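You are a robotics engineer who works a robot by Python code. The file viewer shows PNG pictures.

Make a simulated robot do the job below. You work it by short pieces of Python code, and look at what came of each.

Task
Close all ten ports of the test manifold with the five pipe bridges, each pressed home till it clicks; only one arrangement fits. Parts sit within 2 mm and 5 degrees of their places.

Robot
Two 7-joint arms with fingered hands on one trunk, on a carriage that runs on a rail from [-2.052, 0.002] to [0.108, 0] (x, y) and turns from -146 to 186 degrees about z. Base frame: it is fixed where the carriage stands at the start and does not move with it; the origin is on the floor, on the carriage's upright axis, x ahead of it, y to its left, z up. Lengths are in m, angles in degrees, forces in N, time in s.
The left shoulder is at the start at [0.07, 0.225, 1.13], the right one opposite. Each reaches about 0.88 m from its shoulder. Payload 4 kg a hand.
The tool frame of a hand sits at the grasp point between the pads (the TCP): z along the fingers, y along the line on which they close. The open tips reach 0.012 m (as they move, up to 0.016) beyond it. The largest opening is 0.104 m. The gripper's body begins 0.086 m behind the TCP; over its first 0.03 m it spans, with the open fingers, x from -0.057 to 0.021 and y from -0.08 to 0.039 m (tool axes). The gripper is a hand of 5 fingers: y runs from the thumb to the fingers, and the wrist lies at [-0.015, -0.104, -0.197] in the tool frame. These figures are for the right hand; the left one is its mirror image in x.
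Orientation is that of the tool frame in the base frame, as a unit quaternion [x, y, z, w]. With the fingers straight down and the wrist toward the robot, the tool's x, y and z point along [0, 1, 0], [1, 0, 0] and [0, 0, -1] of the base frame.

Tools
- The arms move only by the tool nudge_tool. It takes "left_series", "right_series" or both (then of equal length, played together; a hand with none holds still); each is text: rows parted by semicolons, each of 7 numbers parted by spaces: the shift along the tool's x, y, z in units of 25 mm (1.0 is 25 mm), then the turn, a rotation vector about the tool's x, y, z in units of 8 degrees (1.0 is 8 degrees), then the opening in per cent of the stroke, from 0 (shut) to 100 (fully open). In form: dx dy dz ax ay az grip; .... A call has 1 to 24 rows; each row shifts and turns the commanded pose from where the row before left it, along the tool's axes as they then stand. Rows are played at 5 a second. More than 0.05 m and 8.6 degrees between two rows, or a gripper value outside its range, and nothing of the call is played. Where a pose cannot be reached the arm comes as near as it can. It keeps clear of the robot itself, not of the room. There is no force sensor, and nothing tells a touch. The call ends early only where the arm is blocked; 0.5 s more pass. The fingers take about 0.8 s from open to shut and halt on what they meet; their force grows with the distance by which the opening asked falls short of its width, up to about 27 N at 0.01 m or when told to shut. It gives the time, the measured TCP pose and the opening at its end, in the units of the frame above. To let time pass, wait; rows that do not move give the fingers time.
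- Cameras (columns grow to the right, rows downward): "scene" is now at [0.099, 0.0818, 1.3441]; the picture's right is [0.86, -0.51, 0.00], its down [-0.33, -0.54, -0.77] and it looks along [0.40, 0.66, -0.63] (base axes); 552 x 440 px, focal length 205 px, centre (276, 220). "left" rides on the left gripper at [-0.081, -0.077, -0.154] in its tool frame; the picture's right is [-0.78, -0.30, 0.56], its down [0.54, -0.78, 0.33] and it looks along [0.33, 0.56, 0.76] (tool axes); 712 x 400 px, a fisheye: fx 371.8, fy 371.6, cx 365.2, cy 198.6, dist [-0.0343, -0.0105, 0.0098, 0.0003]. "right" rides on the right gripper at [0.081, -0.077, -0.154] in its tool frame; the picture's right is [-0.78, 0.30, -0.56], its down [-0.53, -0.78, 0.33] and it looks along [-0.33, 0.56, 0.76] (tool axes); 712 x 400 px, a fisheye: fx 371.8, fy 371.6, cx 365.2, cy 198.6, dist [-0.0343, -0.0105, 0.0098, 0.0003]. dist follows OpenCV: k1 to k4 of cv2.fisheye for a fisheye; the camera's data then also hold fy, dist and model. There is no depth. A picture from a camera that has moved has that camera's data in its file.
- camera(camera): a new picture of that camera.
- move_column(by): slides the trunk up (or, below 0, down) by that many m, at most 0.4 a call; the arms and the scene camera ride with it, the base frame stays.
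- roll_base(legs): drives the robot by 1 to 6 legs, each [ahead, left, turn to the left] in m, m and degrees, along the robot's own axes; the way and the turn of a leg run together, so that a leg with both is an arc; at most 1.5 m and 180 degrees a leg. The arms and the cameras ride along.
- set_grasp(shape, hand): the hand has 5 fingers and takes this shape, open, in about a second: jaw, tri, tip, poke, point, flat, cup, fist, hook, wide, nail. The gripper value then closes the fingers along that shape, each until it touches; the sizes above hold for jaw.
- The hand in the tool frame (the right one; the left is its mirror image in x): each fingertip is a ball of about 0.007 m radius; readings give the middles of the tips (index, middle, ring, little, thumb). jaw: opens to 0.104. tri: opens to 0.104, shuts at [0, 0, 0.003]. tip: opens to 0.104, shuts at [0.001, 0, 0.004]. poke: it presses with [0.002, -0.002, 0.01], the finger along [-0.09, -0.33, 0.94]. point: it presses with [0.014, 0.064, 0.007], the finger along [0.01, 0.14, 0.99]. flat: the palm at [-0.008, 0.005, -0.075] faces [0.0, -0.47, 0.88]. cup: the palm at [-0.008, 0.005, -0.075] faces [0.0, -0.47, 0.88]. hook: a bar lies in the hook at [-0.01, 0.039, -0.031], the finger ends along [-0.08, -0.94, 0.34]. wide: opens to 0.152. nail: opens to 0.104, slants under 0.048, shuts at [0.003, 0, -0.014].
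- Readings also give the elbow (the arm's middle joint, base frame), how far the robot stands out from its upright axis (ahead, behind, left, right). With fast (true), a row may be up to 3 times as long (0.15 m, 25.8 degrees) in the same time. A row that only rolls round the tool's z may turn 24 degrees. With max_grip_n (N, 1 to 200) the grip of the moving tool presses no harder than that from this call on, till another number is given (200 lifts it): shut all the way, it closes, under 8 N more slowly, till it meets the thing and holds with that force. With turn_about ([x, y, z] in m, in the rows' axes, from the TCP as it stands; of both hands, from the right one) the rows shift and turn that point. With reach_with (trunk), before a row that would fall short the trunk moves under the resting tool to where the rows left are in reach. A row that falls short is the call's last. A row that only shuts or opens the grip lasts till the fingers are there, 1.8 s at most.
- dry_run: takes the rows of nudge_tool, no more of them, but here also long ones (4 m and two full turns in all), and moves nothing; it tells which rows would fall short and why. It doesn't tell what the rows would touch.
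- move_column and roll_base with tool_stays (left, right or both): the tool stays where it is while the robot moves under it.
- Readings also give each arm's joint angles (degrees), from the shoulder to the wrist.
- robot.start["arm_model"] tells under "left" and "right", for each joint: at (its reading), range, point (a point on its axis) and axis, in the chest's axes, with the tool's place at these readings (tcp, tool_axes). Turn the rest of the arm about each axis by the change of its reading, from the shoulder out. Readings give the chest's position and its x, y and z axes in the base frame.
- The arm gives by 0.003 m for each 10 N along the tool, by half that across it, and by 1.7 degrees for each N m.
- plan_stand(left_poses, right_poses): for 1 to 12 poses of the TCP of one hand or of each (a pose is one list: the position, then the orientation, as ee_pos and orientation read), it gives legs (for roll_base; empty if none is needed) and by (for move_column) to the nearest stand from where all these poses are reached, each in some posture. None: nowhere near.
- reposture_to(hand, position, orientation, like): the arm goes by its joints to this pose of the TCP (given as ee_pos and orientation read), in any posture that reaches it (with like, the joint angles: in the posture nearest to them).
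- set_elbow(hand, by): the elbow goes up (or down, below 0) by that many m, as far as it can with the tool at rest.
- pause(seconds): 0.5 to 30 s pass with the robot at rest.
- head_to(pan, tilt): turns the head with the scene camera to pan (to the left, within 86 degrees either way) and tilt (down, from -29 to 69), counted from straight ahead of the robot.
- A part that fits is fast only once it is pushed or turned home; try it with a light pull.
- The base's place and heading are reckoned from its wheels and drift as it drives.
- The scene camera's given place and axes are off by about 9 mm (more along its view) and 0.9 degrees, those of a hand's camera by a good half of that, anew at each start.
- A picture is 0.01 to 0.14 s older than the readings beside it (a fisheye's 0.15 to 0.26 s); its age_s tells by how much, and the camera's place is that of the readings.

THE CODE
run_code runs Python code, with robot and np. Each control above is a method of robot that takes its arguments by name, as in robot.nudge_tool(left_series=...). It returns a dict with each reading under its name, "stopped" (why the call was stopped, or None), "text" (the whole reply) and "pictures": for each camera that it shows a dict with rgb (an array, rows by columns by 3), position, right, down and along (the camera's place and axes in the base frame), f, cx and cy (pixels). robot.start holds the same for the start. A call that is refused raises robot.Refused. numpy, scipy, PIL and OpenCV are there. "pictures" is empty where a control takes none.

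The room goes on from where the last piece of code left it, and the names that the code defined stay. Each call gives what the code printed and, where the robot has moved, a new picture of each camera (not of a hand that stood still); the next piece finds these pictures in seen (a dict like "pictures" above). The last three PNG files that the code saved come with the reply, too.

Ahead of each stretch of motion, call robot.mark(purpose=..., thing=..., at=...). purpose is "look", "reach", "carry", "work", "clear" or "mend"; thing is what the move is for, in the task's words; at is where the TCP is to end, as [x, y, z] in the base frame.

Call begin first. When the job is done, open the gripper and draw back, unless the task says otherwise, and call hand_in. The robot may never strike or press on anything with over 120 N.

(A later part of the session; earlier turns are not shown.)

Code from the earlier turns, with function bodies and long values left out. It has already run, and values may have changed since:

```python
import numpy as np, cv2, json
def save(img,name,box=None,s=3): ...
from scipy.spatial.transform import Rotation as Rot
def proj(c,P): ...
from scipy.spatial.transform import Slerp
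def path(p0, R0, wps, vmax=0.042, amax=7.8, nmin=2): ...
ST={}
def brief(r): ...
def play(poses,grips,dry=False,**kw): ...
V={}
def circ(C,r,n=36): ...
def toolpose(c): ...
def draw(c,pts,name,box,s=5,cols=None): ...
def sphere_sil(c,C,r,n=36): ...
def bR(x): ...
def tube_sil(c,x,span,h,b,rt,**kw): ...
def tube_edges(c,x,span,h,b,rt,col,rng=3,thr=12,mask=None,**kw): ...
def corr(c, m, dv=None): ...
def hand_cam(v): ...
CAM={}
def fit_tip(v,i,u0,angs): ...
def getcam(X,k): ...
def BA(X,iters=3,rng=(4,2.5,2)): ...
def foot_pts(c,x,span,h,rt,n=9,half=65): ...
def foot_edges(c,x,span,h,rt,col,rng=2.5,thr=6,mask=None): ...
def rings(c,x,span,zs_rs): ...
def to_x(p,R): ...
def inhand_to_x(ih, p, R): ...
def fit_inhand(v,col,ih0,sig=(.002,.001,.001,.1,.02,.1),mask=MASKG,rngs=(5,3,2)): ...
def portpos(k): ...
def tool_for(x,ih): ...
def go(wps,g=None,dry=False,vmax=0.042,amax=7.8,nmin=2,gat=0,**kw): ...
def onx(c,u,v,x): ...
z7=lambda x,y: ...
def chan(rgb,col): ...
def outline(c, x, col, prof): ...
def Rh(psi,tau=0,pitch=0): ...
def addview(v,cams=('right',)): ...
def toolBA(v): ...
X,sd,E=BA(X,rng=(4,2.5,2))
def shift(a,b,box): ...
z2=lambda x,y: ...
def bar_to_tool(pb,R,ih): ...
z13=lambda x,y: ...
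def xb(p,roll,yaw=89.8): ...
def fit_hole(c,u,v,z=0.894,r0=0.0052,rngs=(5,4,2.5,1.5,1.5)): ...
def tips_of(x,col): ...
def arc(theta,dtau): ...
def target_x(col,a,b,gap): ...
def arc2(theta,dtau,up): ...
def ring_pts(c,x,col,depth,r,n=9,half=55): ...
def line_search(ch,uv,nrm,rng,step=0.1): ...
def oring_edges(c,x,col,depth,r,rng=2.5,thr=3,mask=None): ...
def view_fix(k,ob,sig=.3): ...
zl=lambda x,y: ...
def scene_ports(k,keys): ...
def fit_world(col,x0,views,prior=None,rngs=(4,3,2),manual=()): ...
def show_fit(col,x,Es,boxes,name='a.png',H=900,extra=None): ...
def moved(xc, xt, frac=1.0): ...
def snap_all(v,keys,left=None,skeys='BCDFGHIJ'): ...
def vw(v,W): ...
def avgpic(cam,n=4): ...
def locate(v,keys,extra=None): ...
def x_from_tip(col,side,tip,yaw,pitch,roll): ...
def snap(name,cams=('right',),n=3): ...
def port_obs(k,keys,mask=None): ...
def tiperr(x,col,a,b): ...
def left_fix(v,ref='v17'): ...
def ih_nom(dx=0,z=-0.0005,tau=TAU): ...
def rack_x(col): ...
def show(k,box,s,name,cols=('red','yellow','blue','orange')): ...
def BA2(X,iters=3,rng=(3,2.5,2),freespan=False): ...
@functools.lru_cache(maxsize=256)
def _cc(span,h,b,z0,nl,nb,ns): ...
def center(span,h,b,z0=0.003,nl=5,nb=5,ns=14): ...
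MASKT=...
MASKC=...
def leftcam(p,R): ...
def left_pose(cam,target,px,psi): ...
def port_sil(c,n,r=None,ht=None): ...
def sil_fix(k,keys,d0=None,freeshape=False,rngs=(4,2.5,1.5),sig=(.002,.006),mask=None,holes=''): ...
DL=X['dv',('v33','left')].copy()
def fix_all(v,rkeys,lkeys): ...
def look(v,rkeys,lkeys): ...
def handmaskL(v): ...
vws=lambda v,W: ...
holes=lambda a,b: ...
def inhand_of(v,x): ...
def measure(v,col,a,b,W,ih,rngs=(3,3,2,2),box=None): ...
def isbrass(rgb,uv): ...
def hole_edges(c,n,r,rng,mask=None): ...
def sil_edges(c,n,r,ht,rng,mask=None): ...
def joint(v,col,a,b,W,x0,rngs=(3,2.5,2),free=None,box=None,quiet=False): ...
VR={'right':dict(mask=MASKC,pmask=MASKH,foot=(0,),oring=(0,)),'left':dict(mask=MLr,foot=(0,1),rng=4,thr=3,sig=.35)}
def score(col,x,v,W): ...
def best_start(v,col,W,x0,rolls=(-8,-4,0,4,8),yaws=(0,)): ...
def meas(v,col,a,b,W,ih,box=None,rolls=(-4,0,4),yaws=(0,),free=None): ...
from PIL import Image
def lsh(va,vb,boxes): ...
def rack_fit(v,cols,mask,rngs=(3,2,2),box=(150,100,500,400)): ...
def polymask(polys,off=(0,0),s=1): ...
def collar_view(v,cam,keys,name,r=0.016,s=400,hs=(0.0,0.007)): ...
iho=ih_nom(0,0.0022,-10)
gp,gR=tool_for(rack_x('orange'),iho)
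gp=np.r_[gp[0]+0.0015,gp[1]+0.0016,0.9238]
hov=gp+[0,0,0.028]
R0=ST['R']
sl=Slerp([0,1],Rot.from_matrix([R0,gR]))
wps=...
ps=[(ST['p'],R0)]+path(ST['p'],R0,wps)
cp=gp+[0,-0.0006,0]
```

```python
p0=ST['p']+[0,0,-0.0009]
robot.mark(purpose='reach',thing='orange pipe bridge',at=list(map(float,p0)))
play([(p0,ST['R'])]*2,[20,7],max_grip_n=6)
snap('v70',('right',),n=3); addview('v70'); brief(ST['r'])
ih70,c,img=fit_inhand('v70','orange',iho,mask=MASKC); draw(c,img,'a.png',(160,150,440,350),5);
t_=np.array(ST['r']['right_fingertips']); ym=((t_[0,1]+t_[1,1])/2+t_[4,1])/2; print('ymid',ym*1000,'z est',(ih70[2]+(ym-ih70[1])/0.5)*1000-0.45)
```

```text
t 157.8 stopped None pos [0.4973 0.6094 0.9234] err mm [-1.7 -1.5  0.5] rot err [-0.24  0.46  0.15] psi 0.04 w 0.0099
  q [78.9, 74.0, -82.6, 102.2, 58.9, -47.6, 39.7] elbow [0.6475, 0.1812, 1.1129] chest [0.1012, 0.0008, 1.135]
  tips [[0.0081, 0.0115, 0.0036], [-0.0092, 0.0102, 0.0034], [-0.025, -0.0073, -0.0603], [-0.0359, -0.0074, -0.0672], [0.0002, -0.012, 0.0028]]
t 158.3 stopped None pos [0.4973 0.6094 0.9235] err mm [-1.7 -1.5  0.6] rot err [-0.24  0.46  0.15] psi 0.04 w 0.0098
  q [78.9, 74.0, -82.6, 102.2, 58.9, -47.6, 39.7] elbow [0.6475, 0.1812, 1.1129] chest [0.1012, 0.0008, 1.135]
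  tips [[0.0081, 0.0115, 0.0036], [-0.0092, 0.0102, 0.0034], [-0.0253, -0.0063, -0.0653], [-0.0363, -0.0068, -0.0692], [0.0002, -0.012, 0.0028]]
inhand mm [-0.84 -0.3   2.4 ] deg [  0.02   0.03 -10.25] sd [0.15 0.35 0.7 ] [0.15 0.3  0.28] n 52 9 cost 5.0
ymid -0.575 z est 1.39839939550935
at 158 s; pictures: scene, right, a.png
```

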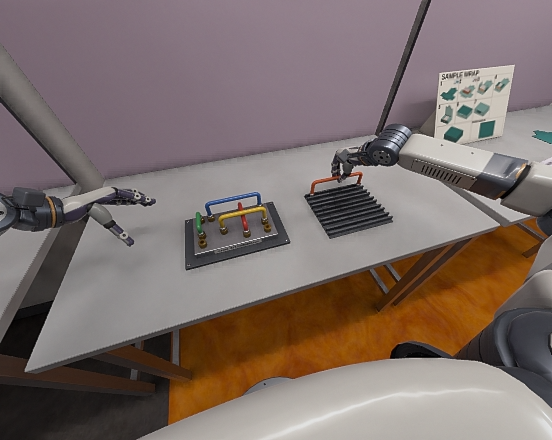

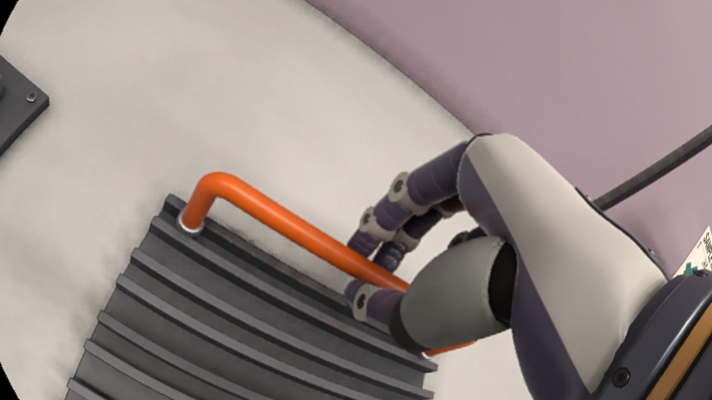

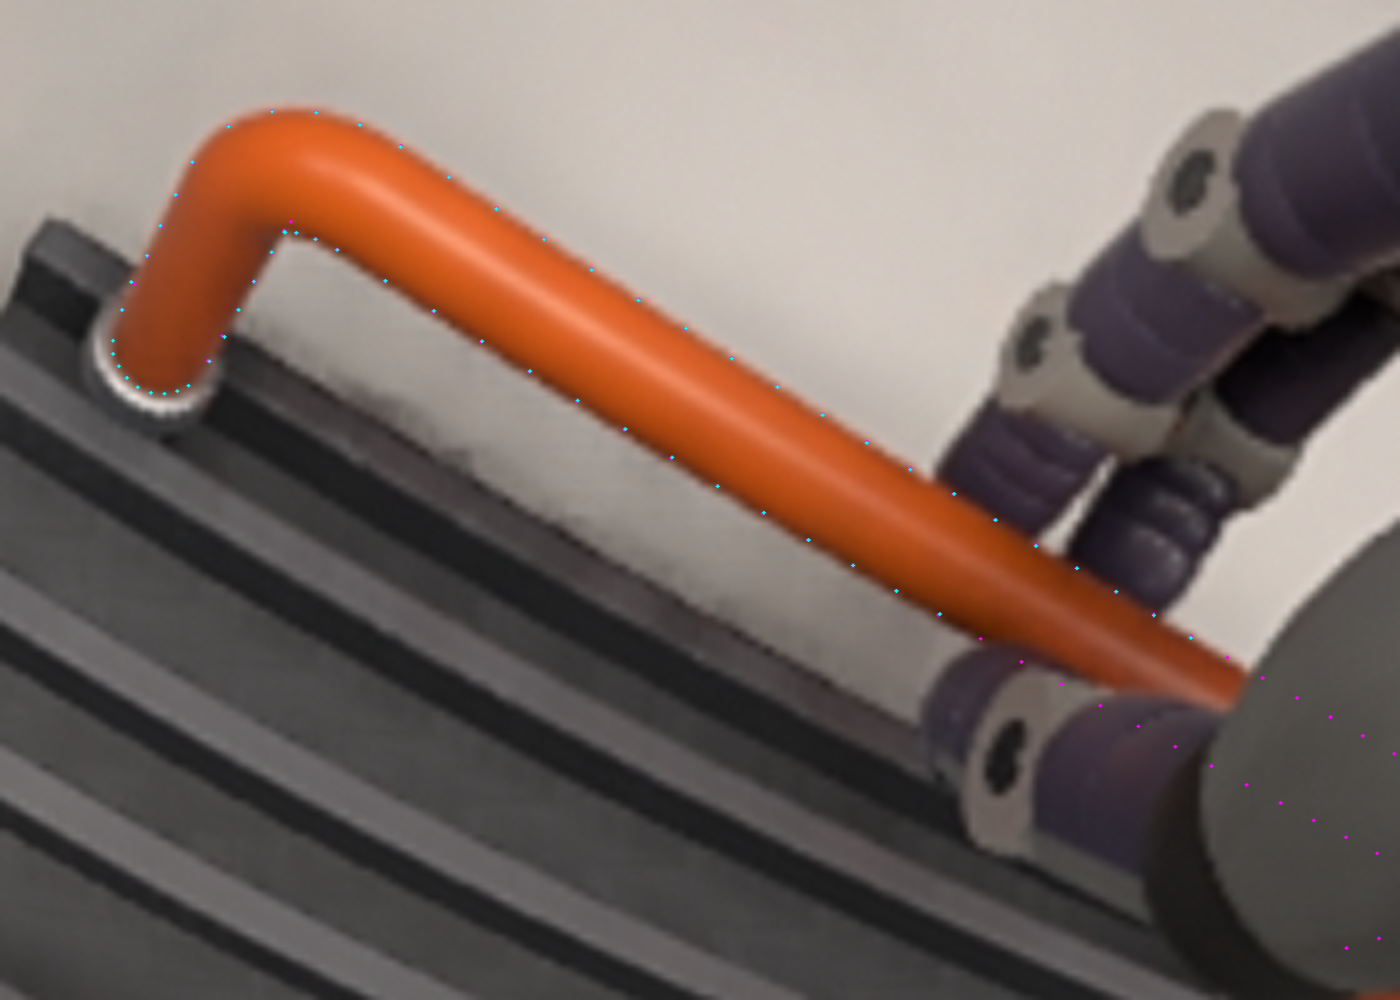

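```python
tp=ST['p']+[0,0,0.020]
robot.mark(purpose='carry',thing='orange pipe bridge',at=list(map(float,tp)))
go([(tp,ST['R'])],vmax=0.009)
snap('v71',('right',),n=3); addview('v71'); brief(ST['r'])
ih71,c,img=fit_inhand('v71','orange',ih70,mask=MASKC); draw(c,img,'a.png',(160,150,440,350),5);
iho2=np.r_[ih71[0],ih71[1]-0.0003,ih71[2]-0.0006,ih71[3:]]
xt=x_from_tip('orange',0,portpos('H')+[0,0,0.005],-0.002,np.radians(-0.6),0)
tp,tR=tool_for(xt,iho2); tp=tp+[0.0003,0.0012,0.0003]; print(tp)
P0=ST['p']
wps=[(np.array([0.475,0.595,0.968]),ST['R']),(np.array([0.40,0.530,0.995]),tR),(np.array([0.33,tp[1]+0.002,1.009]),tR),(np.array([0.24,tp[1],1.016]),tR),(np.r_[tp[0]+0.014,tp[1],1.002],tR),(np.r_[tp[0]+0.001,tp[1],tp[2]+0.014],tR),(tp+[0,0,0.003],tR)]
pp=path(P0,ST['R'],wps,0.029)+[(tp,tR)]
play(pp,[7]*len(pp),dry=True)
print(np.array([tips_of(inhand_to_x(iho2,*q),'orange')[0] for q in pp]).round(4))
```

```text
t 159.5 stopped None pos [0.4979 0.61   0.9433] err mm [-1.1 -0.9  0.4] rot err [-0.13  0.47  0.04] psi -0.07 w 0.0095
  q [80.6, 74.2, -81.2, 102.4, 61.1, -50.2, 38.0] elbow [0.6463, 0.183, 1.1178] chest [0.1012, 0.0008, 1.135]
  tips [[0.0091, 0.0103, 0.004], [-0.0092, 0.0102, 0.0034], [-0.0254, -0.006, -0.0654], [-0.037, -0.0052, -0.0713], [0.0002, -0.012, 0.0028]]
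t 160.0 stopped None pos [0.4979 0.6101 0.9432] err mm [-1.1 -0.8  0.3] rot err [-0.24  0.46  0.15] psi 0.04 w 0.0095
  q [80.6, 74.2, -81.2, 102.4, 61.1, -50.2, 38.0] elbow [0.6463, 0.183, 1.1178] chest [0.1012, 0.0008, 1.135]
  tips [[0.0091, 0.0103, 0.004], [-0.0092, 0.0102, 0.0034], [-0.0254, -0.006, -0.0654], [-0.037, -0.0052, -0.0713], [0.0002, -0.012, 0.0028]]
inhand mm [-0.73 -0.27  2.77] deg [  0.82  -1.59 -10.54] sd [0.16 0.34 0.7 ] [0.15 0.31 0.28] n 52 9 cost 5.3
[0.1268 0.4958 0.9704]
18 rows
every row is in reach
right fingertips at the last pose, as now bent (base frame): [[0.118, 0.506, 0.969], [0.136, 0.506, 0.97], [0.153, 0.477, 1.033], [0.165, 0.476, 1.039], [0.126, 0.483, 0.966]]
[[0.4057 0.6057 0.8792]
 [0.3902 0.5953 0.895 ]
 [0.3704 0.5795 0.9058]
 [0.3496 0.5602 0.914 ]
 [0.3277 0.5412 0.9208]
 [0.3044 0.5257 0.9271]
 [0.2794 0.5104 0.9329]
 [0.253  0.4995 0.9378]
 [0.2256 0.4972 0.9411]
 [0.1969 0.4963 0.944 ]
 [0.1678 0.4959 0.946 ]
 [0.1387 0.4958 0.9461]
 [0.1077 0.4958 0.944 ]
 [0.0779 0.4958 0.9395]
 [0.0533 0.4958 0.9327]
 [0.039  0.4958 0.9138]
 [0.0382 0.4958 0.9037]
 [0.0382 0.4958 0.9007]]
at 160 s; pictures: scene, right, a.png
```

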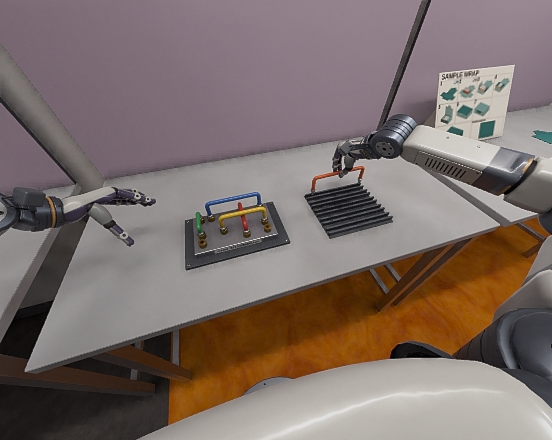

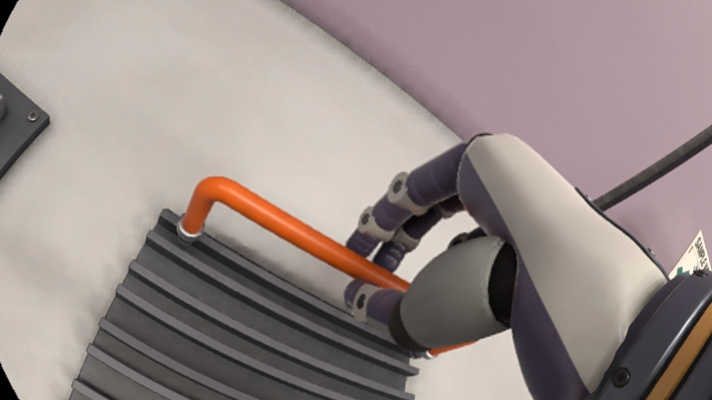

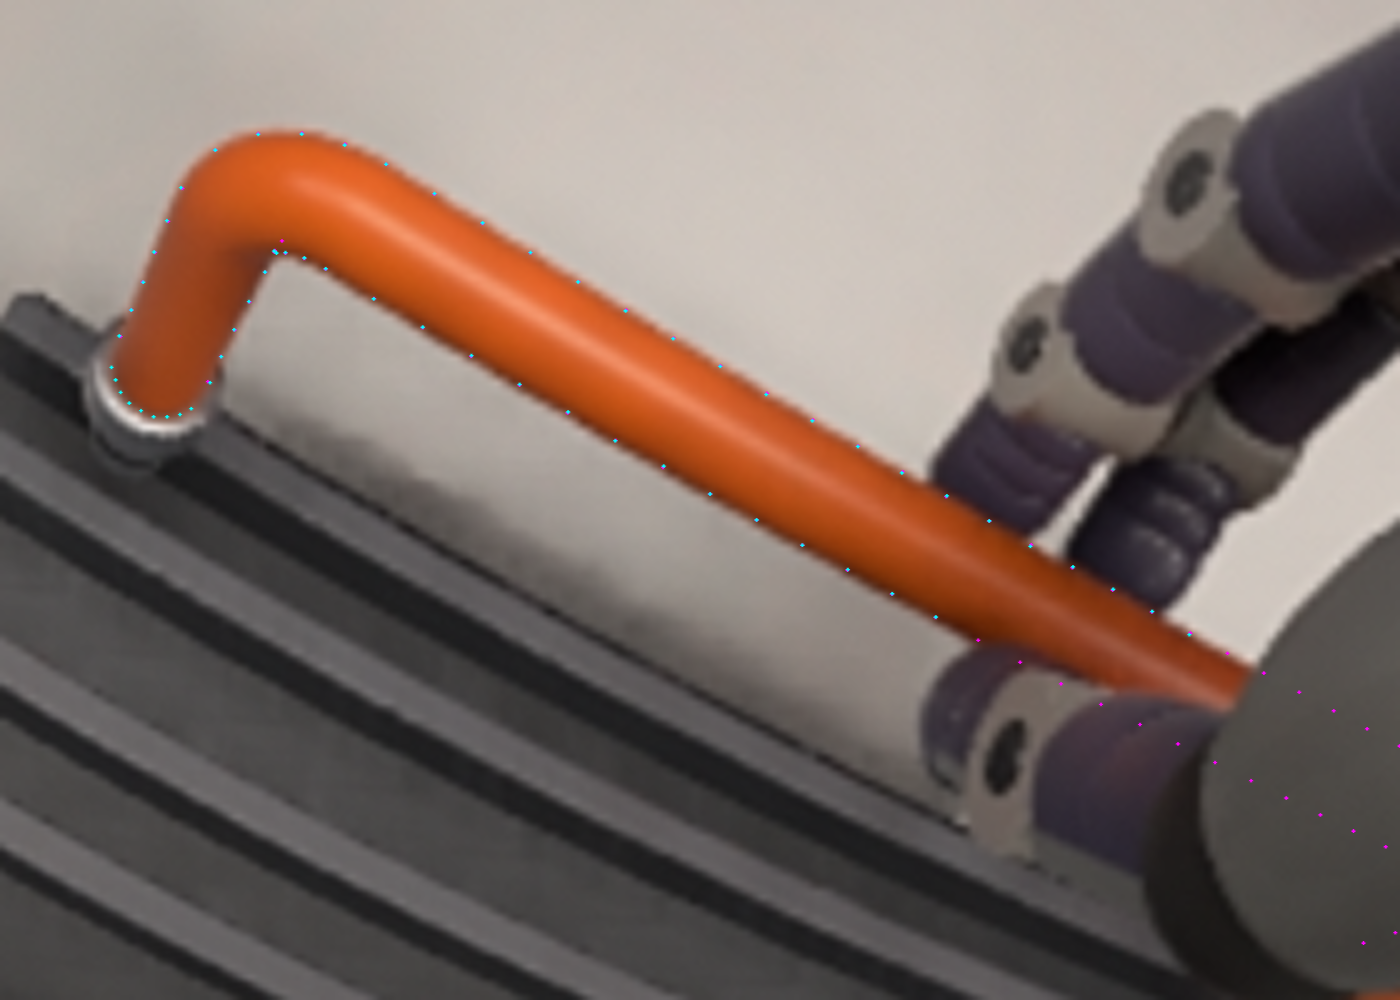

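```python
snap('v72',('right',),n=3); addview('v72'); brief(ST['r'])
ih72,c,img=fit_inhand('v72','orange',ih70,mask=MASKC)
print(shift(V['v71']['right']['rgb'],V['v72']['right']['rgb'],(178,170,250,240)))
```

```text
t 160.5 stopped None pos [0.4978 0.6101 0.9431] err mm [-1.2 -0.8  0.2] rot err [-0.24  0.46  0.15] psi 0.04 w 0.0095
  q [80.6, 74.2, -81.2, 102.4, 61.1, -50.2, 38.0] elbow [0.6463, 0.183, 1.1178] chest [0.1012, 0.0008, 1.135]
  tips [[0.0091, 0.0103, 0.004], [-0.0092, 0.0102, 0.0034], [-0.0254, -0.006, -0.0654], [-0.037, -0.0052, -0.0713], [0.0002, -0.012, 0.0028]]
inhand mm [-0.75 -0.31  2.65] deg [  0.83  -1.59 -10.48] sd [0.17 0.34 0.7 ] [0.15 0.31 0.28] n 52 9 cost 5.5
(array([ 0.02, -0.  ], dtype=float32), 1.0)
at 161 s; pictures: scene
```

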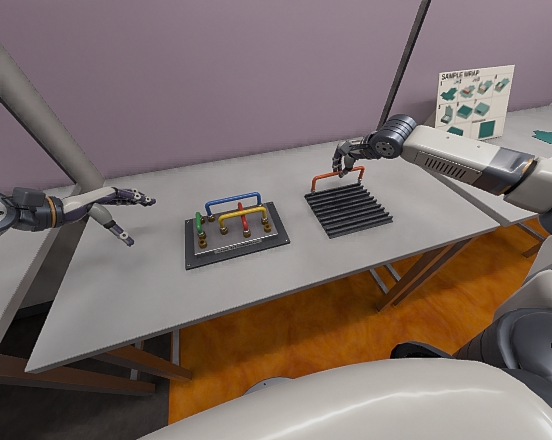

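```python
pp2=pp[:-2]+[(pp[-2][0]+[0,0,0.0015],pp[-2][1]),(pp[-1][0]+[0,0,0.0015],pp[-1][1])]
robot.mark(purpose='carry',thing='orange pipe bridge',at=list(map(float,pp2[-1][0])))
play(pp2,[7]*len(pp2))
snap('v73',('right','left'),n=4); addview('v73'); brief(ST['r'])
save(V['v73']['left']['rgb'],'b.png',(480,70,710,300),5)
```

```text
t 164.5 stopped None pos [0.1269 0.4941 0.973 ] err mm [ 0.1 -1.7  1.1] rot err [-0.2   0.42  0.2 ] psi -0.44 w 0.0098
  q [89.5, 27.3, -86.3, 125.4, 44.3, -97.5, 94.7] elbow [0.4633, 0.3839, 1.1306] chest [0.1013, 0.0001, 1.133]
  tips [[0.0079, 0.0099, 0.0032], [-0.0092, 0.0102, 0.0034], [-0.0254, -0.006, -0.0654], [-0.037, -0.0052, -0.0713], [0.0009, -0.0134, 0.0031]]
t 165.1 stopped None pos [0.1269 0.4941 0.9733] err mm [ 0.1 -1.7  1.4] rot err [-0.2   0.42  0.2 ] psi -0.44 w 0.0098
  q [89.5, 27.3, -86.2, 125.4, 44.3, -97.5, 94.6] elbow [0.4633, 0.3839, 1.1306] chest [0.1013, 0.0001, 1.133]
  tips [[0.0079, 0.0099, 0.0032], [-0.0092, 0.0102, 0.0034], [-0.0254, -0.006, -0.0654], [-0.037, -0.0052, -0.0713], [0.0009, -0.0134, 0.0031]]
at 165 s; pictures: scene, right, b.png
```

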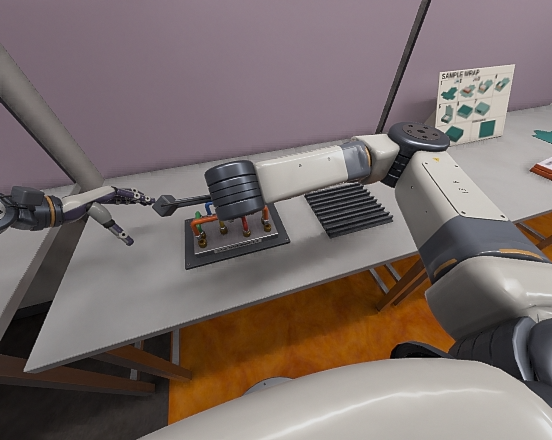

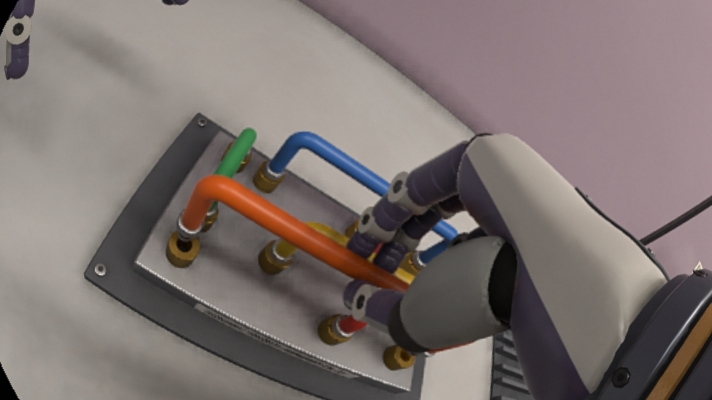

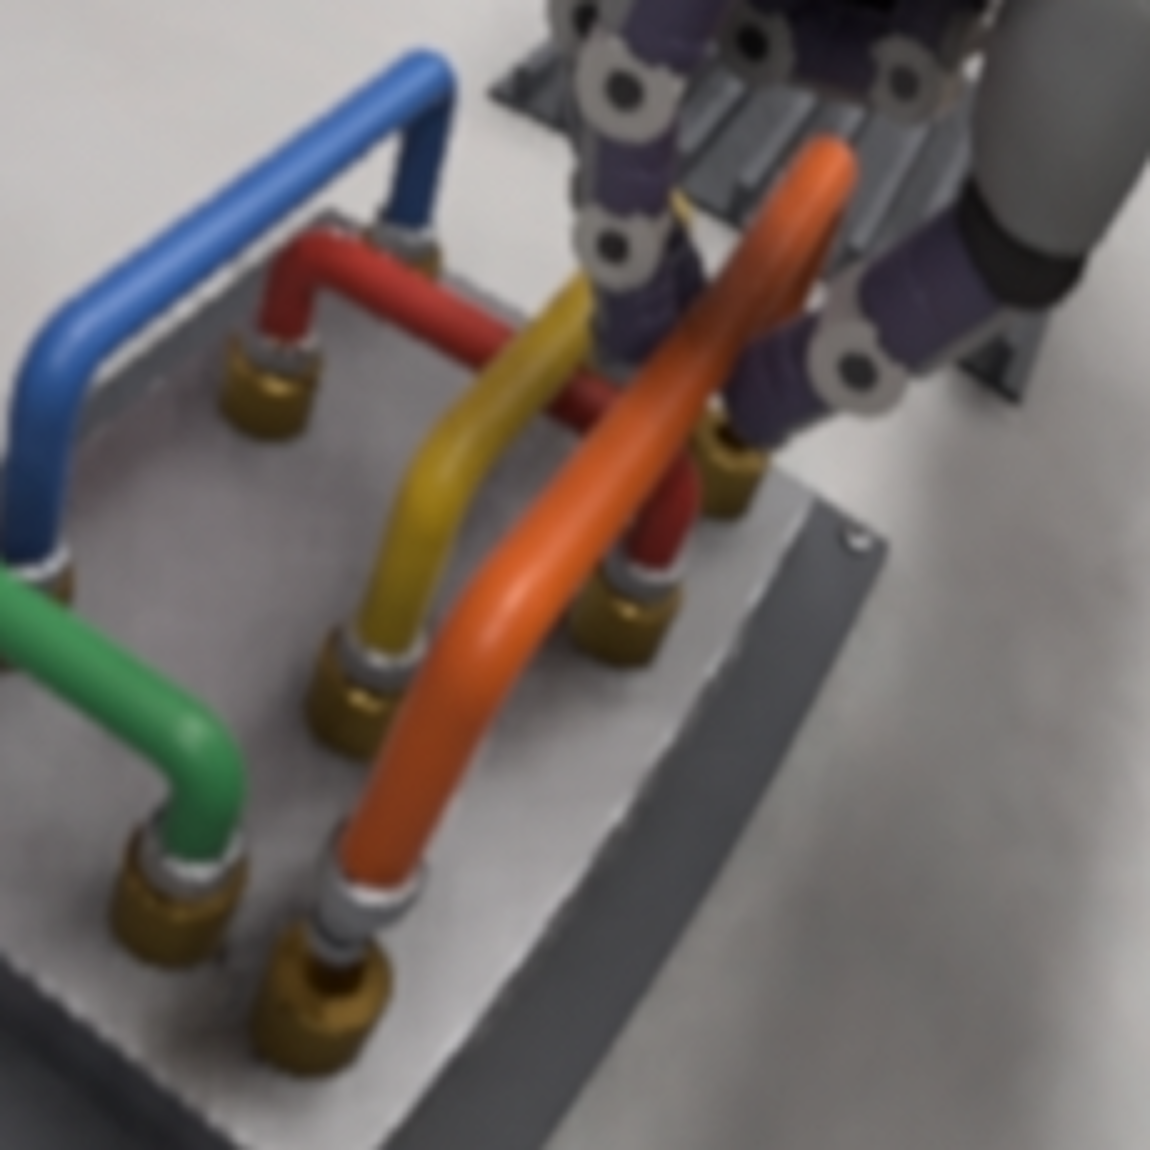

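```python
def fix2(v,rk='BFHIJ',lk='ACEFHIJ'):
    sil_fix((v,'right'),rk,None,rngs=(4,2.5,1.5),sig=(.0012,.005),mask=VR['right']['pmask'])
    CAM[v,'left']=dict(CAM['v33','left'],rgb=V[v]['left']['rgb']); sil_fix((v,'left'),lk,DL,rngs=(2.5,1.5),sig=(.0008,.002))
def look2(v):
    snap(v,('right','left'),n=4); addview(v); fix2(v); brief(ST['r'])
SILK={'right':'ABFHIJ','left':'ACEFHIJ'}
MLo=polymask([[(742,325),(800,300),(830,320),(830,420),(770,450),(715,420),(715,385)],[(560,385),(610,395),(600,440),(550,420)],[(690,440),(710,500),(680,570),(610,560),(660,470)],[(555,610),(600,560),(620,580),(580,640)],[(385,760),(420,660),(400,650),(365,750)]],(480,70),5)
VO={'right':dict(VR['right']),'left':dict(VR['left'],mask=MLo,pmask=np.zeros((400,712),bool),foot=(0,),oring=(0,))}
VOn={k:dict(o,oring=()) for k,o in VO.items()}
fix2('v73')
BXo=((150,150,450,390),(510,85,670,295))
x73,i73=meas('v73','orange','H','J',VO,iho2,box=BXo,rolls=(-2,0,2))
```

```text
('v73', 'right') dv [-0.    1.08  0.23 -3.91  0.13 -3.04  9.33 14.89] rms px 0.32 n [14, 14, 14, 15, 15]
('v73', 'left') dv [ 1.41  0.54 -1.28 -0.89  0.29 -4.23  9.33 14.89] rms px 0.32 n [16, 15, 15, 9, 18, 11, 8]
scores [91, 91, 90]
v73 x [0.1265 0.4935 0.9706] [0.02 0.86 2.5 ] h 45.5 b 10.9 nui [ 5.65  0.25  5.26 10.04 15.    5.51  0.42  4.85  9.53 14.96]
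   rms {'r.tube': (50, 0.54), 'r.foot': (9, 0.32), 'r.oring': (8, 0.21), 'r.hole': (26, 0.19), 'r.sil': (80, 0.44), 'l.tube': (56, 0.33), 'l.foot': (9, 0.4), 'l.oring': (9, 0.32), 'l.hole': (25, 0.53), 'l.sil': (91, 0.52)} tip sd [0.12 0.12 0.33 0.13 0.23 0.42]
tip error mm H [-2.33  1.69 10.15] J [-2.35  2.15  7.44]
   in hand [-0.5  -1.31  2.04] [ 0.67 -0.5  -7.84] dvR [-0.2  0.2 -0.4 -0.9 -0.8 -1.8]
at 165 s; pictures: a.png, b.png
```

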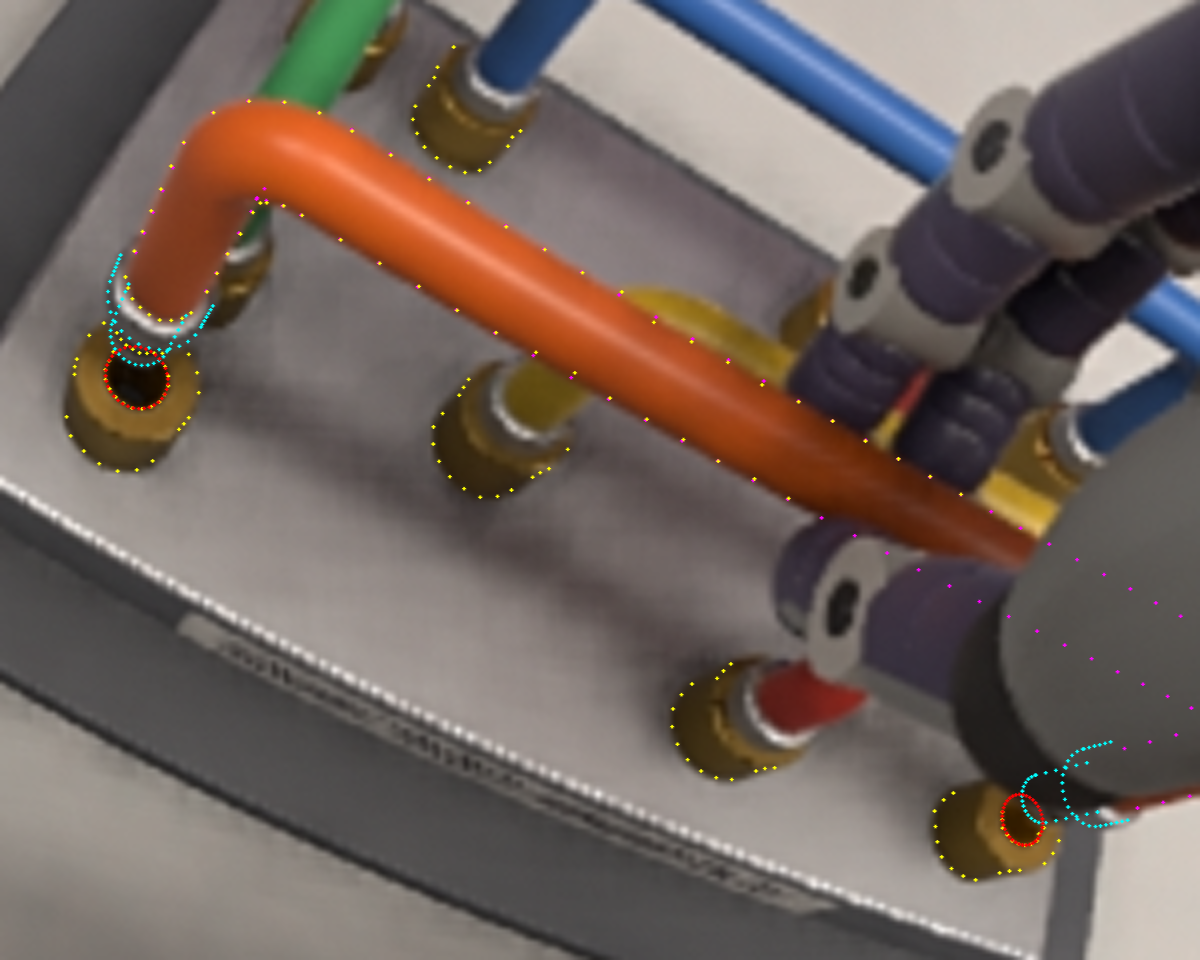

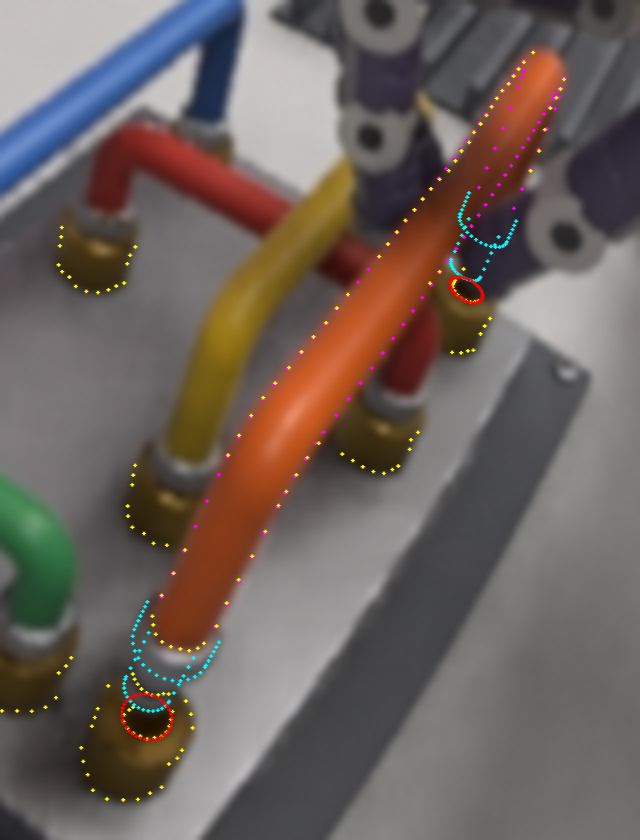

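```python
def ymask(rgb,box=None):
    a=rgb.astype(float); m=((a[...,1]>0.68*a[...,0])&(a[...,2]<0.4*a[...,1])&(a[...,0]>60)).astype(np.uint8)
    if box is not None:
        b=np.zeros_like(m); b[box[1]:box[3],box[0]:box[2]]=1; m&=b
    return cv2.dilate(m,np.ones((2,2),np.uint8))>0
def WO(v,oring=True):
    W={k:dict(o) for k,o in (VO if oring else VOn).items()}
    W['right']['mask']=W['right']['mask']|ymask(V[v]['right']['rgb'],(240,180,420,320)); return W
x73,i73=joint('v73','orange','H','J',WO('v73'),x73,rngs=(2.5,2))
xt=x_from_tip('orange',0,portpos('H')+[0,0,0.0012],-0.002,np.radians(-0.6),0.0)
tp,tR=moved(x73,xt); print((tp-ST['p'])*1000)
robot.mark(purpose='carry',thing='orange pipe bridge',at=list(map(float,tp)))
go([(tp,tR)],vmax=0.003)
look2('v74')
x74,i74=joint('v74','orange','H','J',WO('v74'),inhand_to_x(i73,*toolBA('v74')),rngs=(4,3,2),box=BXo)
```

```text
v73 x [0.1266 0.4935 0.9706] [0.02 0.89 2.49] h 45.5 b 10.9 nui [ 5.67  0.24  5.26 10.05 14.97  5.51  0.46  4.85  9.52 14.97]
   rms {'r.tube': (48, 0.45), 'r.foot': (9, 0.3), 'r.oring': (8, 0.22), 'r.hole': (26, 0.2), 'r.sil': (77, 0.39), 'l.tube': (56, 0.33), 'l.foot': (9, 0.4), 'l.oring': (9, 0.32), 'l.hole': (25, 0.52), 'l.sil': (91, 0.53)} tip sd [0.12 0.12 0.34 0.13 0.23 0.42]
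tip error mm H [-2.32  1.7  10.14] J [-2.34  2.15  7.35]
   in hand [-0.49 -1.26  2.16] [ 0.66 -0.51 -7.87] dvR [-0.1  0.1 -0.3 -0.6 -0.3 -1.6]
[ 0.5657  1.0303 -6.634 ]
t 166.2 stopped None pos [0.1265 0.4948 0.9659] err mm [-0.8 -2.1  0.7] rot err [-0.14  0.22  0.19] psi -0.59 w 0.0098
  q [89.2, 26.6, -86.3, 123.4, 46.3, -97.6, 93.0] elbow [0.4585, 0.3844, 1.1289] chest [0.1013, 0.0001, 1.133]
  tips [[0.0079, 0.0099, 0.0032], [-0.0092, 0.0102, 0.0034], [-0.0254, -0.006, -0.0654], [-0.037, -0.0052, -0.0713], [0.0009, -0.0134, 0.0031]]
('v74', 'right') dv [ 0.32  2.02  0.5  -2.53 -1.89 -2.98  9.33 14.89] rms px 0.34 n [15, 13, 13, 14, 12]
('v74', 'left') dv [ 1.67  0.75 -1.51 -2.05  0.14 -3.53  9.33 14.89] rms px 0.31 n [14, 15, 14, 10, 19, 11, 5]
t 166.7 stopped None pos [0.1262 0.4948 0.9663] err mm [-1.1 -2.1  1.1] rot err [-0.14  0.22  0.19] psi -0.59 w 0.0098
  q [89.2, 26.5, -86.3, 123.4, 46.3, -97.7, 93.0] elbow [0.4603, 0.3857, 1.13] chest [0.1013, 0.0001, 1.133]
  tips [[0.0079, 0.0099, 0.0032], [-0.0092, 0.0102, 0.0034], [-0.0254, -0.006, -0.0654], [-0.037, -0.0052, -0.0713], [0.0009, -0.0134, 0.0031]]
v74 x [0.1266 0.4946 0.9634] [-0.01 -0.75  0.07] h 45.3 b 10.7 nui [ 5.63  0.21  5.22  9.99 15.03  5.52  0.23  5.22  9.51 14.82]
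   rms {'r.tube': (44, 0.39), 'r.foot': (9, 0.28), 'r.oring': (8, 0.44), 'r.hole': (5, 0.21), 'r.sil': (73, 0.5), 'l.tube': (56, 0.37), 'l.foot': (9, 0.38), 'l.oring': (9, 0.23), 'l.hole': (6, 0.64), 'l.sil': (87, 0.42)} tip sd [0.15 0.13 0.39 0.14 0.24 0.44]
tip error mm H [-0.35  0.05  0.49] J [-0.37  0.4   2.84]
   in hand [-0.4  -1.26  1.78] [ 0.73 -0.45 -7.89] dvR [ 0.2  1.3 -0.2  0.5 -1.2 -1.8]
at 167 s; pictures: scene, right, a.png, b.png
```

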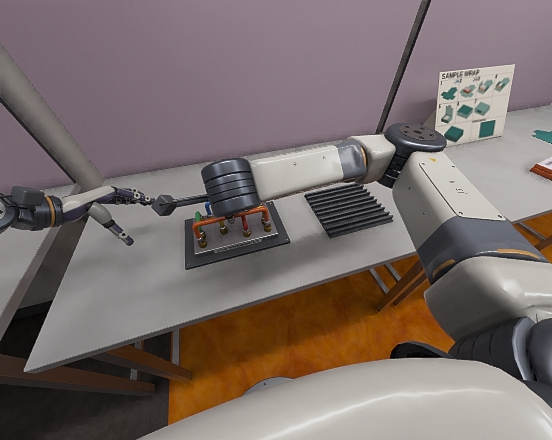

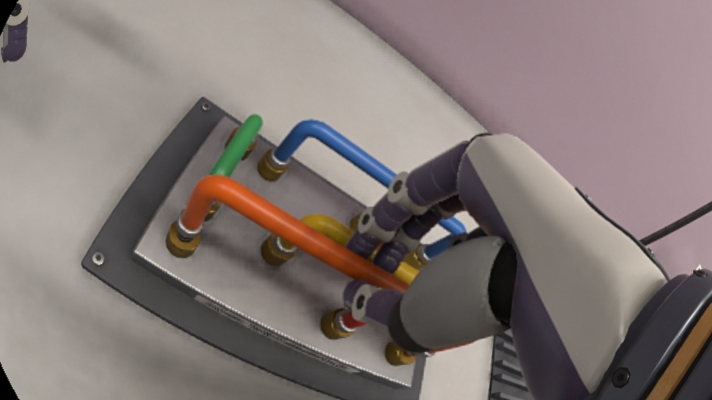

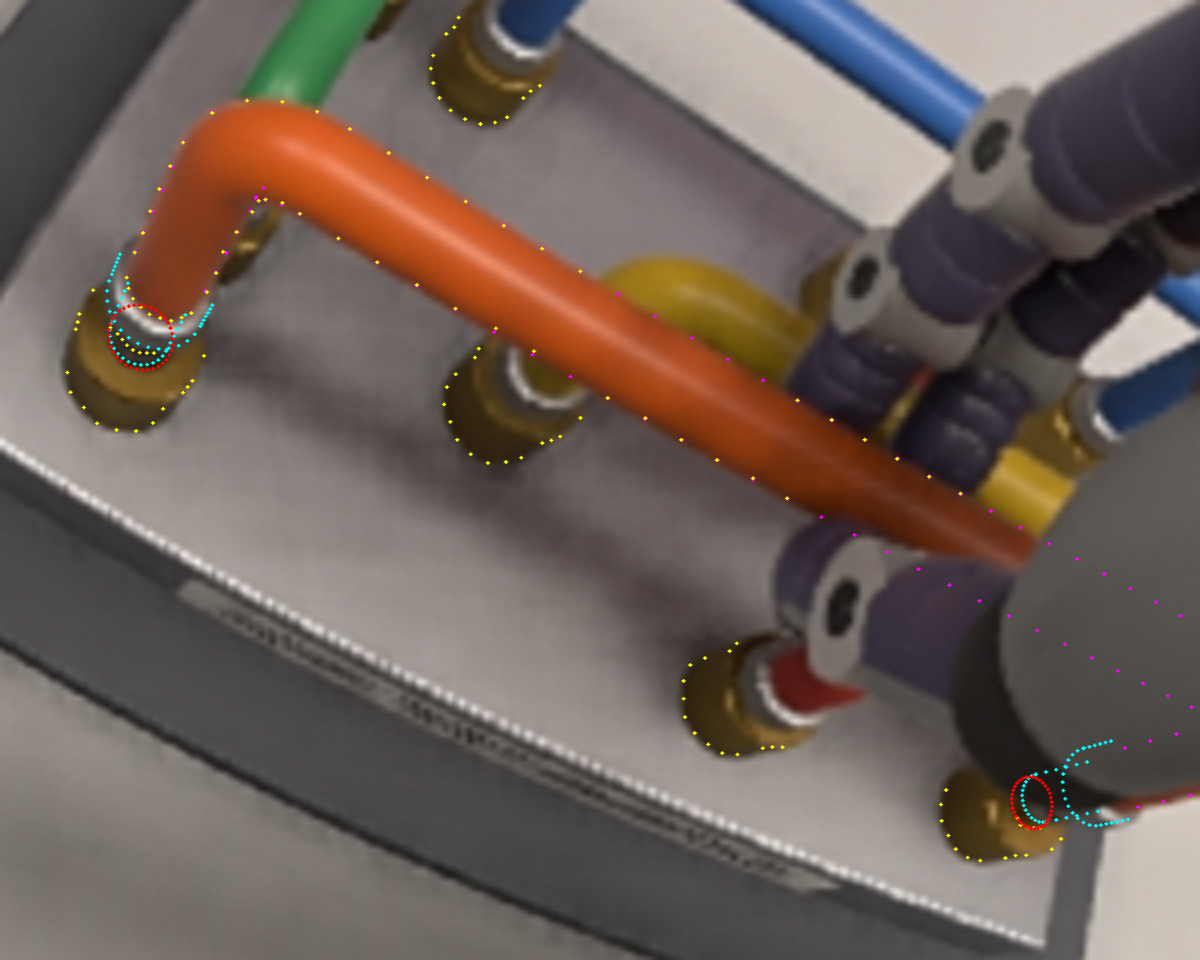

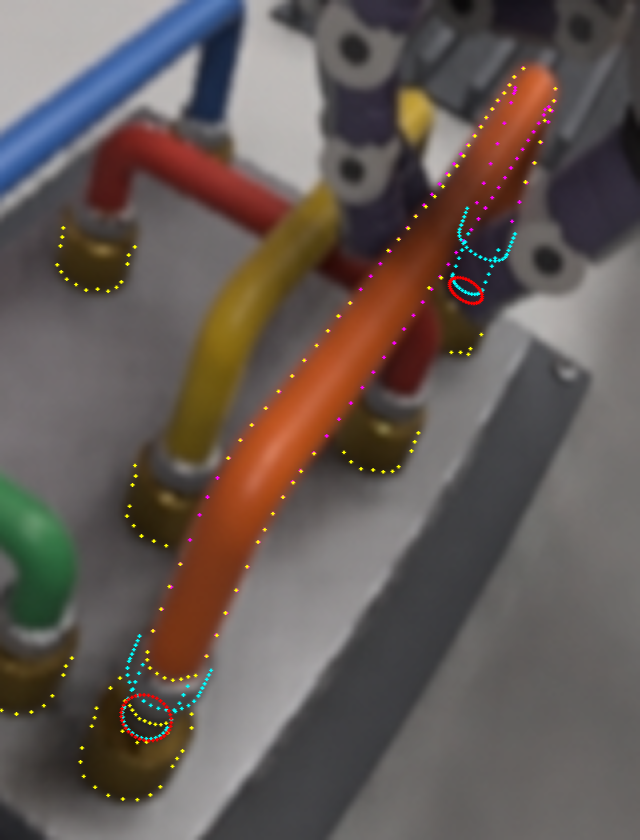

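```python
p1=ST['p']+[0.0003,-0.0001,-0.0005]; p2=p1+[0,0,-0.0058]; R1=ST['R']
robot.mark(purpose='carry',thing='orange pipe bridge',at=list(map(float,p2)))
play([(p1,R1),(p1+[0,0,-0.0013],R1),(p1+[0,0,-0.0035],R1),(p2,R1)],[7]*4)
look2('v75')
x75,i75=joint('v75','orange','H','J',WO('v75',False),inhand_to_x(i74,*toolBA('v75')),rngs=(4,3,2),box=BXo)
```

```text
t 167.9 stopped None pos [0.1272 0.496  0.9594] err mm [-0.4 -0.8  0.5] rot err [-0.03  0.32  0.31] psi -0.47 w 0.0098
  q [88.5, 26.7, -86.9, 123.5, 45.3, -97.3, 93.2] elbow [0.4607, 0.3836, 1.1255] chest [0.1013, 0.0001, 1.133]
  tips [[0.0084, 0.0102, 0.0025], [-0.0092, 0.0102, 0.0034], [-0.0254, -0.006, -0.0654], [-0.037, -0.0052, -0.0713], [0.0009, -0.0134, 0.0031]]
('v75', 'right') dv [ 0.91  0.48  0.47 -1.58 -0.18 -3.32  9.32 14.89] rms px 0.31 n [14, 12, 10, 13, 10]
('v75', 'left') dv [ 1.4   0.84 -1.35 -2.71 -0.59 -3.62  9.33 14.89] rms px 0.33 n [15, 15, 15, 10, 17, 11, 2]
t 168.4 stopped None pos [0.1271 0.4959 0.9593] err mm [-0.5 -0.9  0.4] rot err [-0.14  0.32  0.31] psi -0.46 w 0.0098
  q [88.5, 26.7, -86.9, 123.5, 45.3, -97.3, 93.2] elbow [0.4607, 0.3836, 1.1255] chest [0.1012, 0.0001, 1.133]
  tips [[0.0084, 0.0102, 0.0025], [-0.0092, 0.0102, 0.0034], [-0.0254, -0.006, -0.0654], [-0.037, -0.0052, -0.0713], [0.0009, -0.0134, 0.0031]]
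v75 x [0.1275 0.4944 0.9565] [ 0.18 -0.3   0.25] h 45.7 b 10.6 nui [ 5.63  0.12  5.2  10.11 15.18  5.52 -0.42  4.6   9.57 15.02]
   rms {'r.tube': (48, 0.4), 'r.foot': (9, 0.16), 'r.sil': (71, 0.51), 'l.tube': (57, 0.41), 'l.foot': (9, 0.28), 'l.sil': (79, 0.43)} tip sd [0.16 0.18 0.45 0.16 0.32 0.52]
tip error mm H [-0.02 -0.18 -6.03] J [-0.02  0.76 -5.1 ]
   in hand [-0.51 -1.19  2.55] [ 0.83  0.01 -7.81] dvR [ 0.5 -0.6 -0.1  1.5 -1.4 -2.7]
at 168 s; pictures: scene, right, a.png, b.png
```

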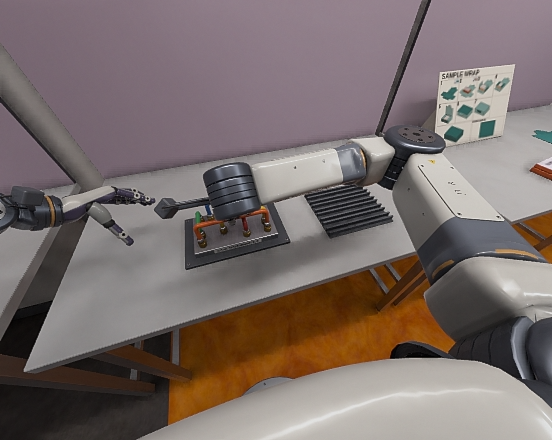

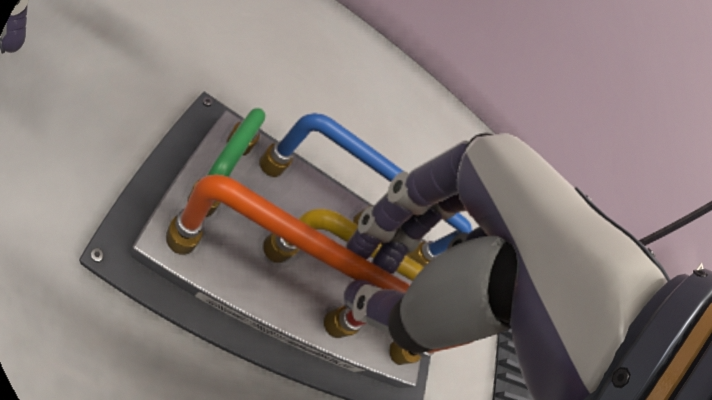

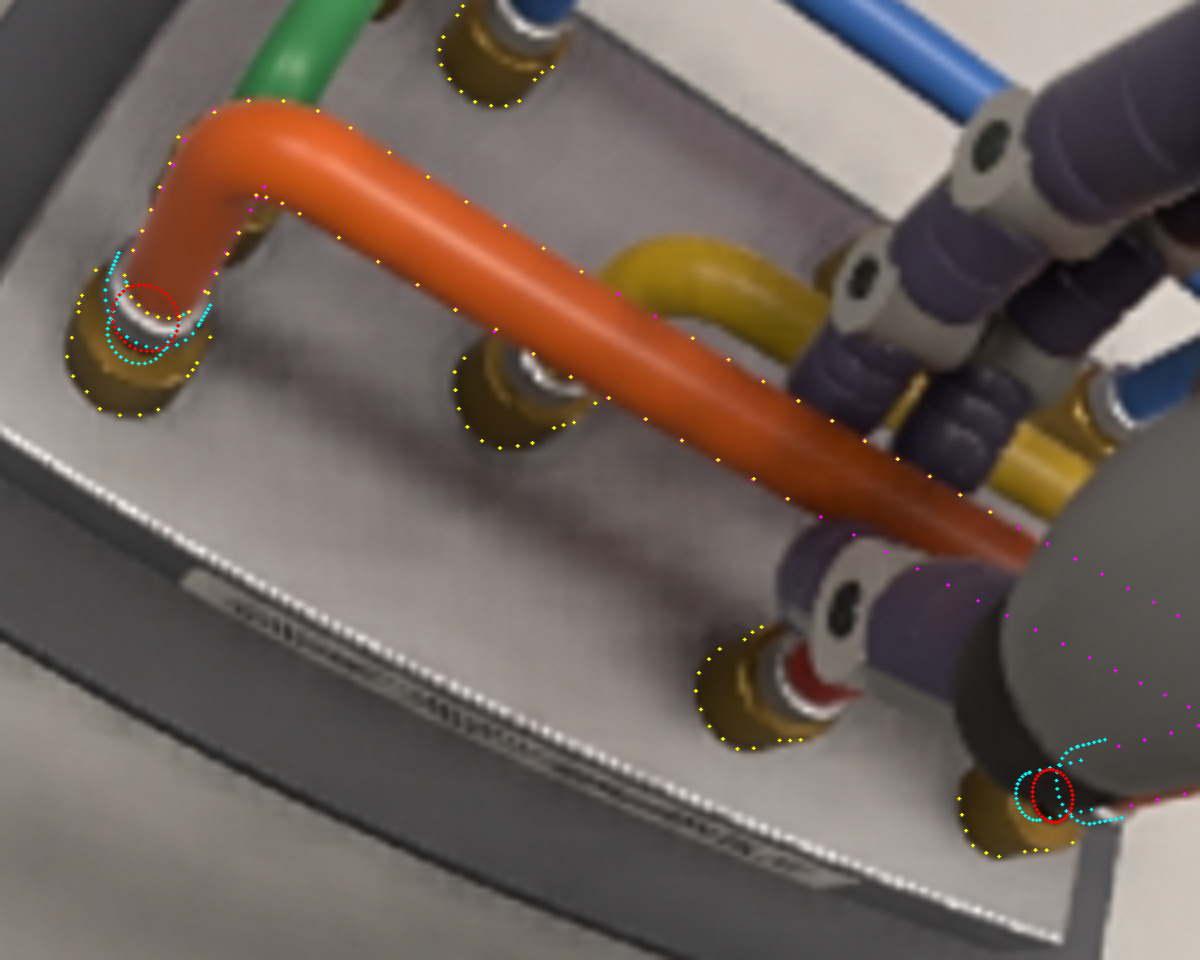

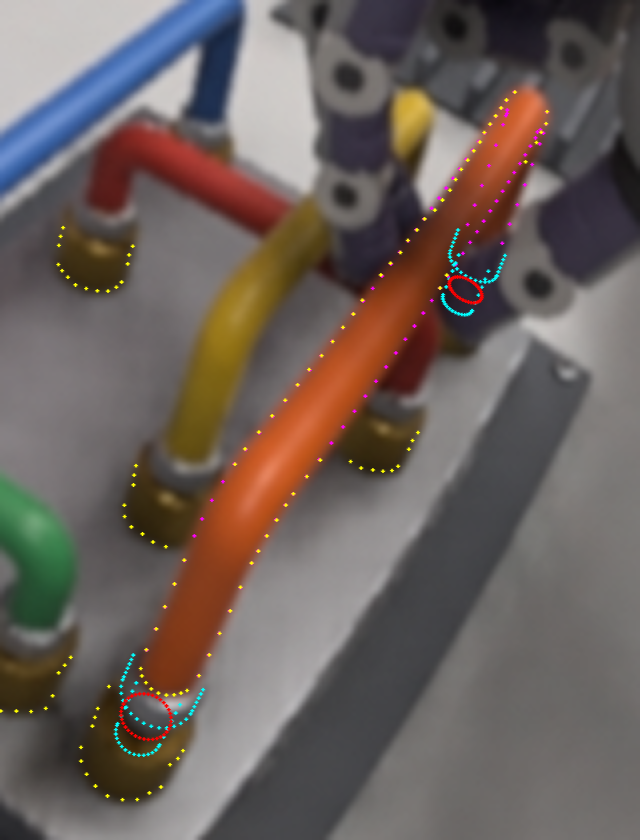

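```python
xt=target_x('orange','H','J',-0.0123); xt[3]=(xt[3]+x75[3])/2
tp,tR=moved(x75,xt); print((tp-ST['p'])*1000)
pe=tp+[0,0,-0.0078]
robot.mark(purpose='work',thing='orange pipe bridge',at=list(map(float,pe)))
go([(tp,tR)],vmax=0.004)
ps=[(tp,tR)]+path(tp,tR,[(pe,tR)],0.003)
play(ps,[0]*len(ps),max_grip_n=20)
look2('v76'); print((toolBA('v76')[0]-ST['p'])*1000)
x76,i76=joint('v76','orange','H','J',WO('v76',False),target_x('orange','H','J',-0.0135),rngs=(4,3,2),box=BXo)
```

```text
[ 0.3845  0.0154 -6.7473]
t 169.3 stopped None pos [0.1273 0.4949 0.9527] err mm [-0.7 -1.9  0.5] rot err [-0.12  0.05  0.12] psi -0.81 w 0.0097
  q [87.8, 26.7, -87.3, 123.5, 44.6, -97.1, 93.6] elbow [0.4597, 0.386, 1.1205] chest [0.1013, 0.0001, 1.133]
  tips [[0.0084, 0.0102, 0.0025], [-0.0092, 0.0102, 0.0034], [-0.0254, -0.006, -0.0654], [-0.037, -0.0052, -0.0713], [0.0009, -0.0134, 0.0031]]
t 170.6 stopped None pos [0.1271 0.496  0.9495] err mm [-0.9 -0.8  5.1] rot err [0.23 0.16 0.24] psi -0.69 w 0.0088
  q [87.3, 26.7, -87.7, 123.5, 43.8, -97.0, 93.9] elbow [0.458, 0.3835, 1.1161] chest [0.1011, -0.0013, 1.1322]
  tips [[0.0068, 0.0093, 0.0031], [-0.0094, 0.0097, 0.004], [-0.0254, -0.0038, -0.0654], [-0.0373, -0.0054, -0.0701], [-0.001, -0.0103, 0.0026]]
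('v76', 'right') dv [-0.01  0.63  0.74 -4.01  0.3  -2.64  9.33 14.89] rms px 0.29 n [15, 11, 11, 10, 6]
('v76', 'left') dv [ 1.22  0.21 -0.87 -2.47 -0.76 -4.14  9.33 14.89] rms px 0.34 n [14, 15, 15, 9, 15, 10, 0]
t 171.1 stopped None pos [0.1271 0.496  0.9494] err mm [-0.9 -0.8  5. ] rot err [0.23 0.16 0.24] psi -0.69 w 0.0088
  q [87.3, 26.7, -87.7, 123.6, 43.7, -97.0, 93.9] elbow [0.458, 0.3835, 1.1161] chest [0.1011, -0.0013, 1.1321]
  tips [[0.0068, 0.0093, 0.0031], [-0.0094, 0.0097, 0.004], [-0.0254, -0.0038, -0.0654], [-0.0373, -0.0054, -0.0701], [-0.001, -0.0103, 0.0026]]
[-0.8817 -1.1837  5.4862]
v76 x [0.1277 0.4941 0.948 ] [-0.2  -0.23  0.36] h 45.6 b 10.8 nui [ 5.63  0.05  5.2  10.02 15.31  5.46 -0.3   4.6   9.62 15.01]
   rms {'r.tube': (49, 0.36), 'r.foot': (9, 0.16), 'r.sil': (66, 0.49), 'l.tube': (60, 0.37), 'l.foot': (9, 0.37), 'l.sil': (77, 0.45)} tip sd [0.16 0.19 0.45 0.16 0.33 0.54]
tip error mm H [  0.13   0.18 -14.36] J [  0.13  -0.05 -13.64]
   in hand [-0.74 -0.79  0.83] [ 0.7  -0.08 -7.66] dvR [-0.2 -0.2 -0.3  0.  -1.9 -2.5]
at 171 s; pictures: scene, right, a.png, b.png
```

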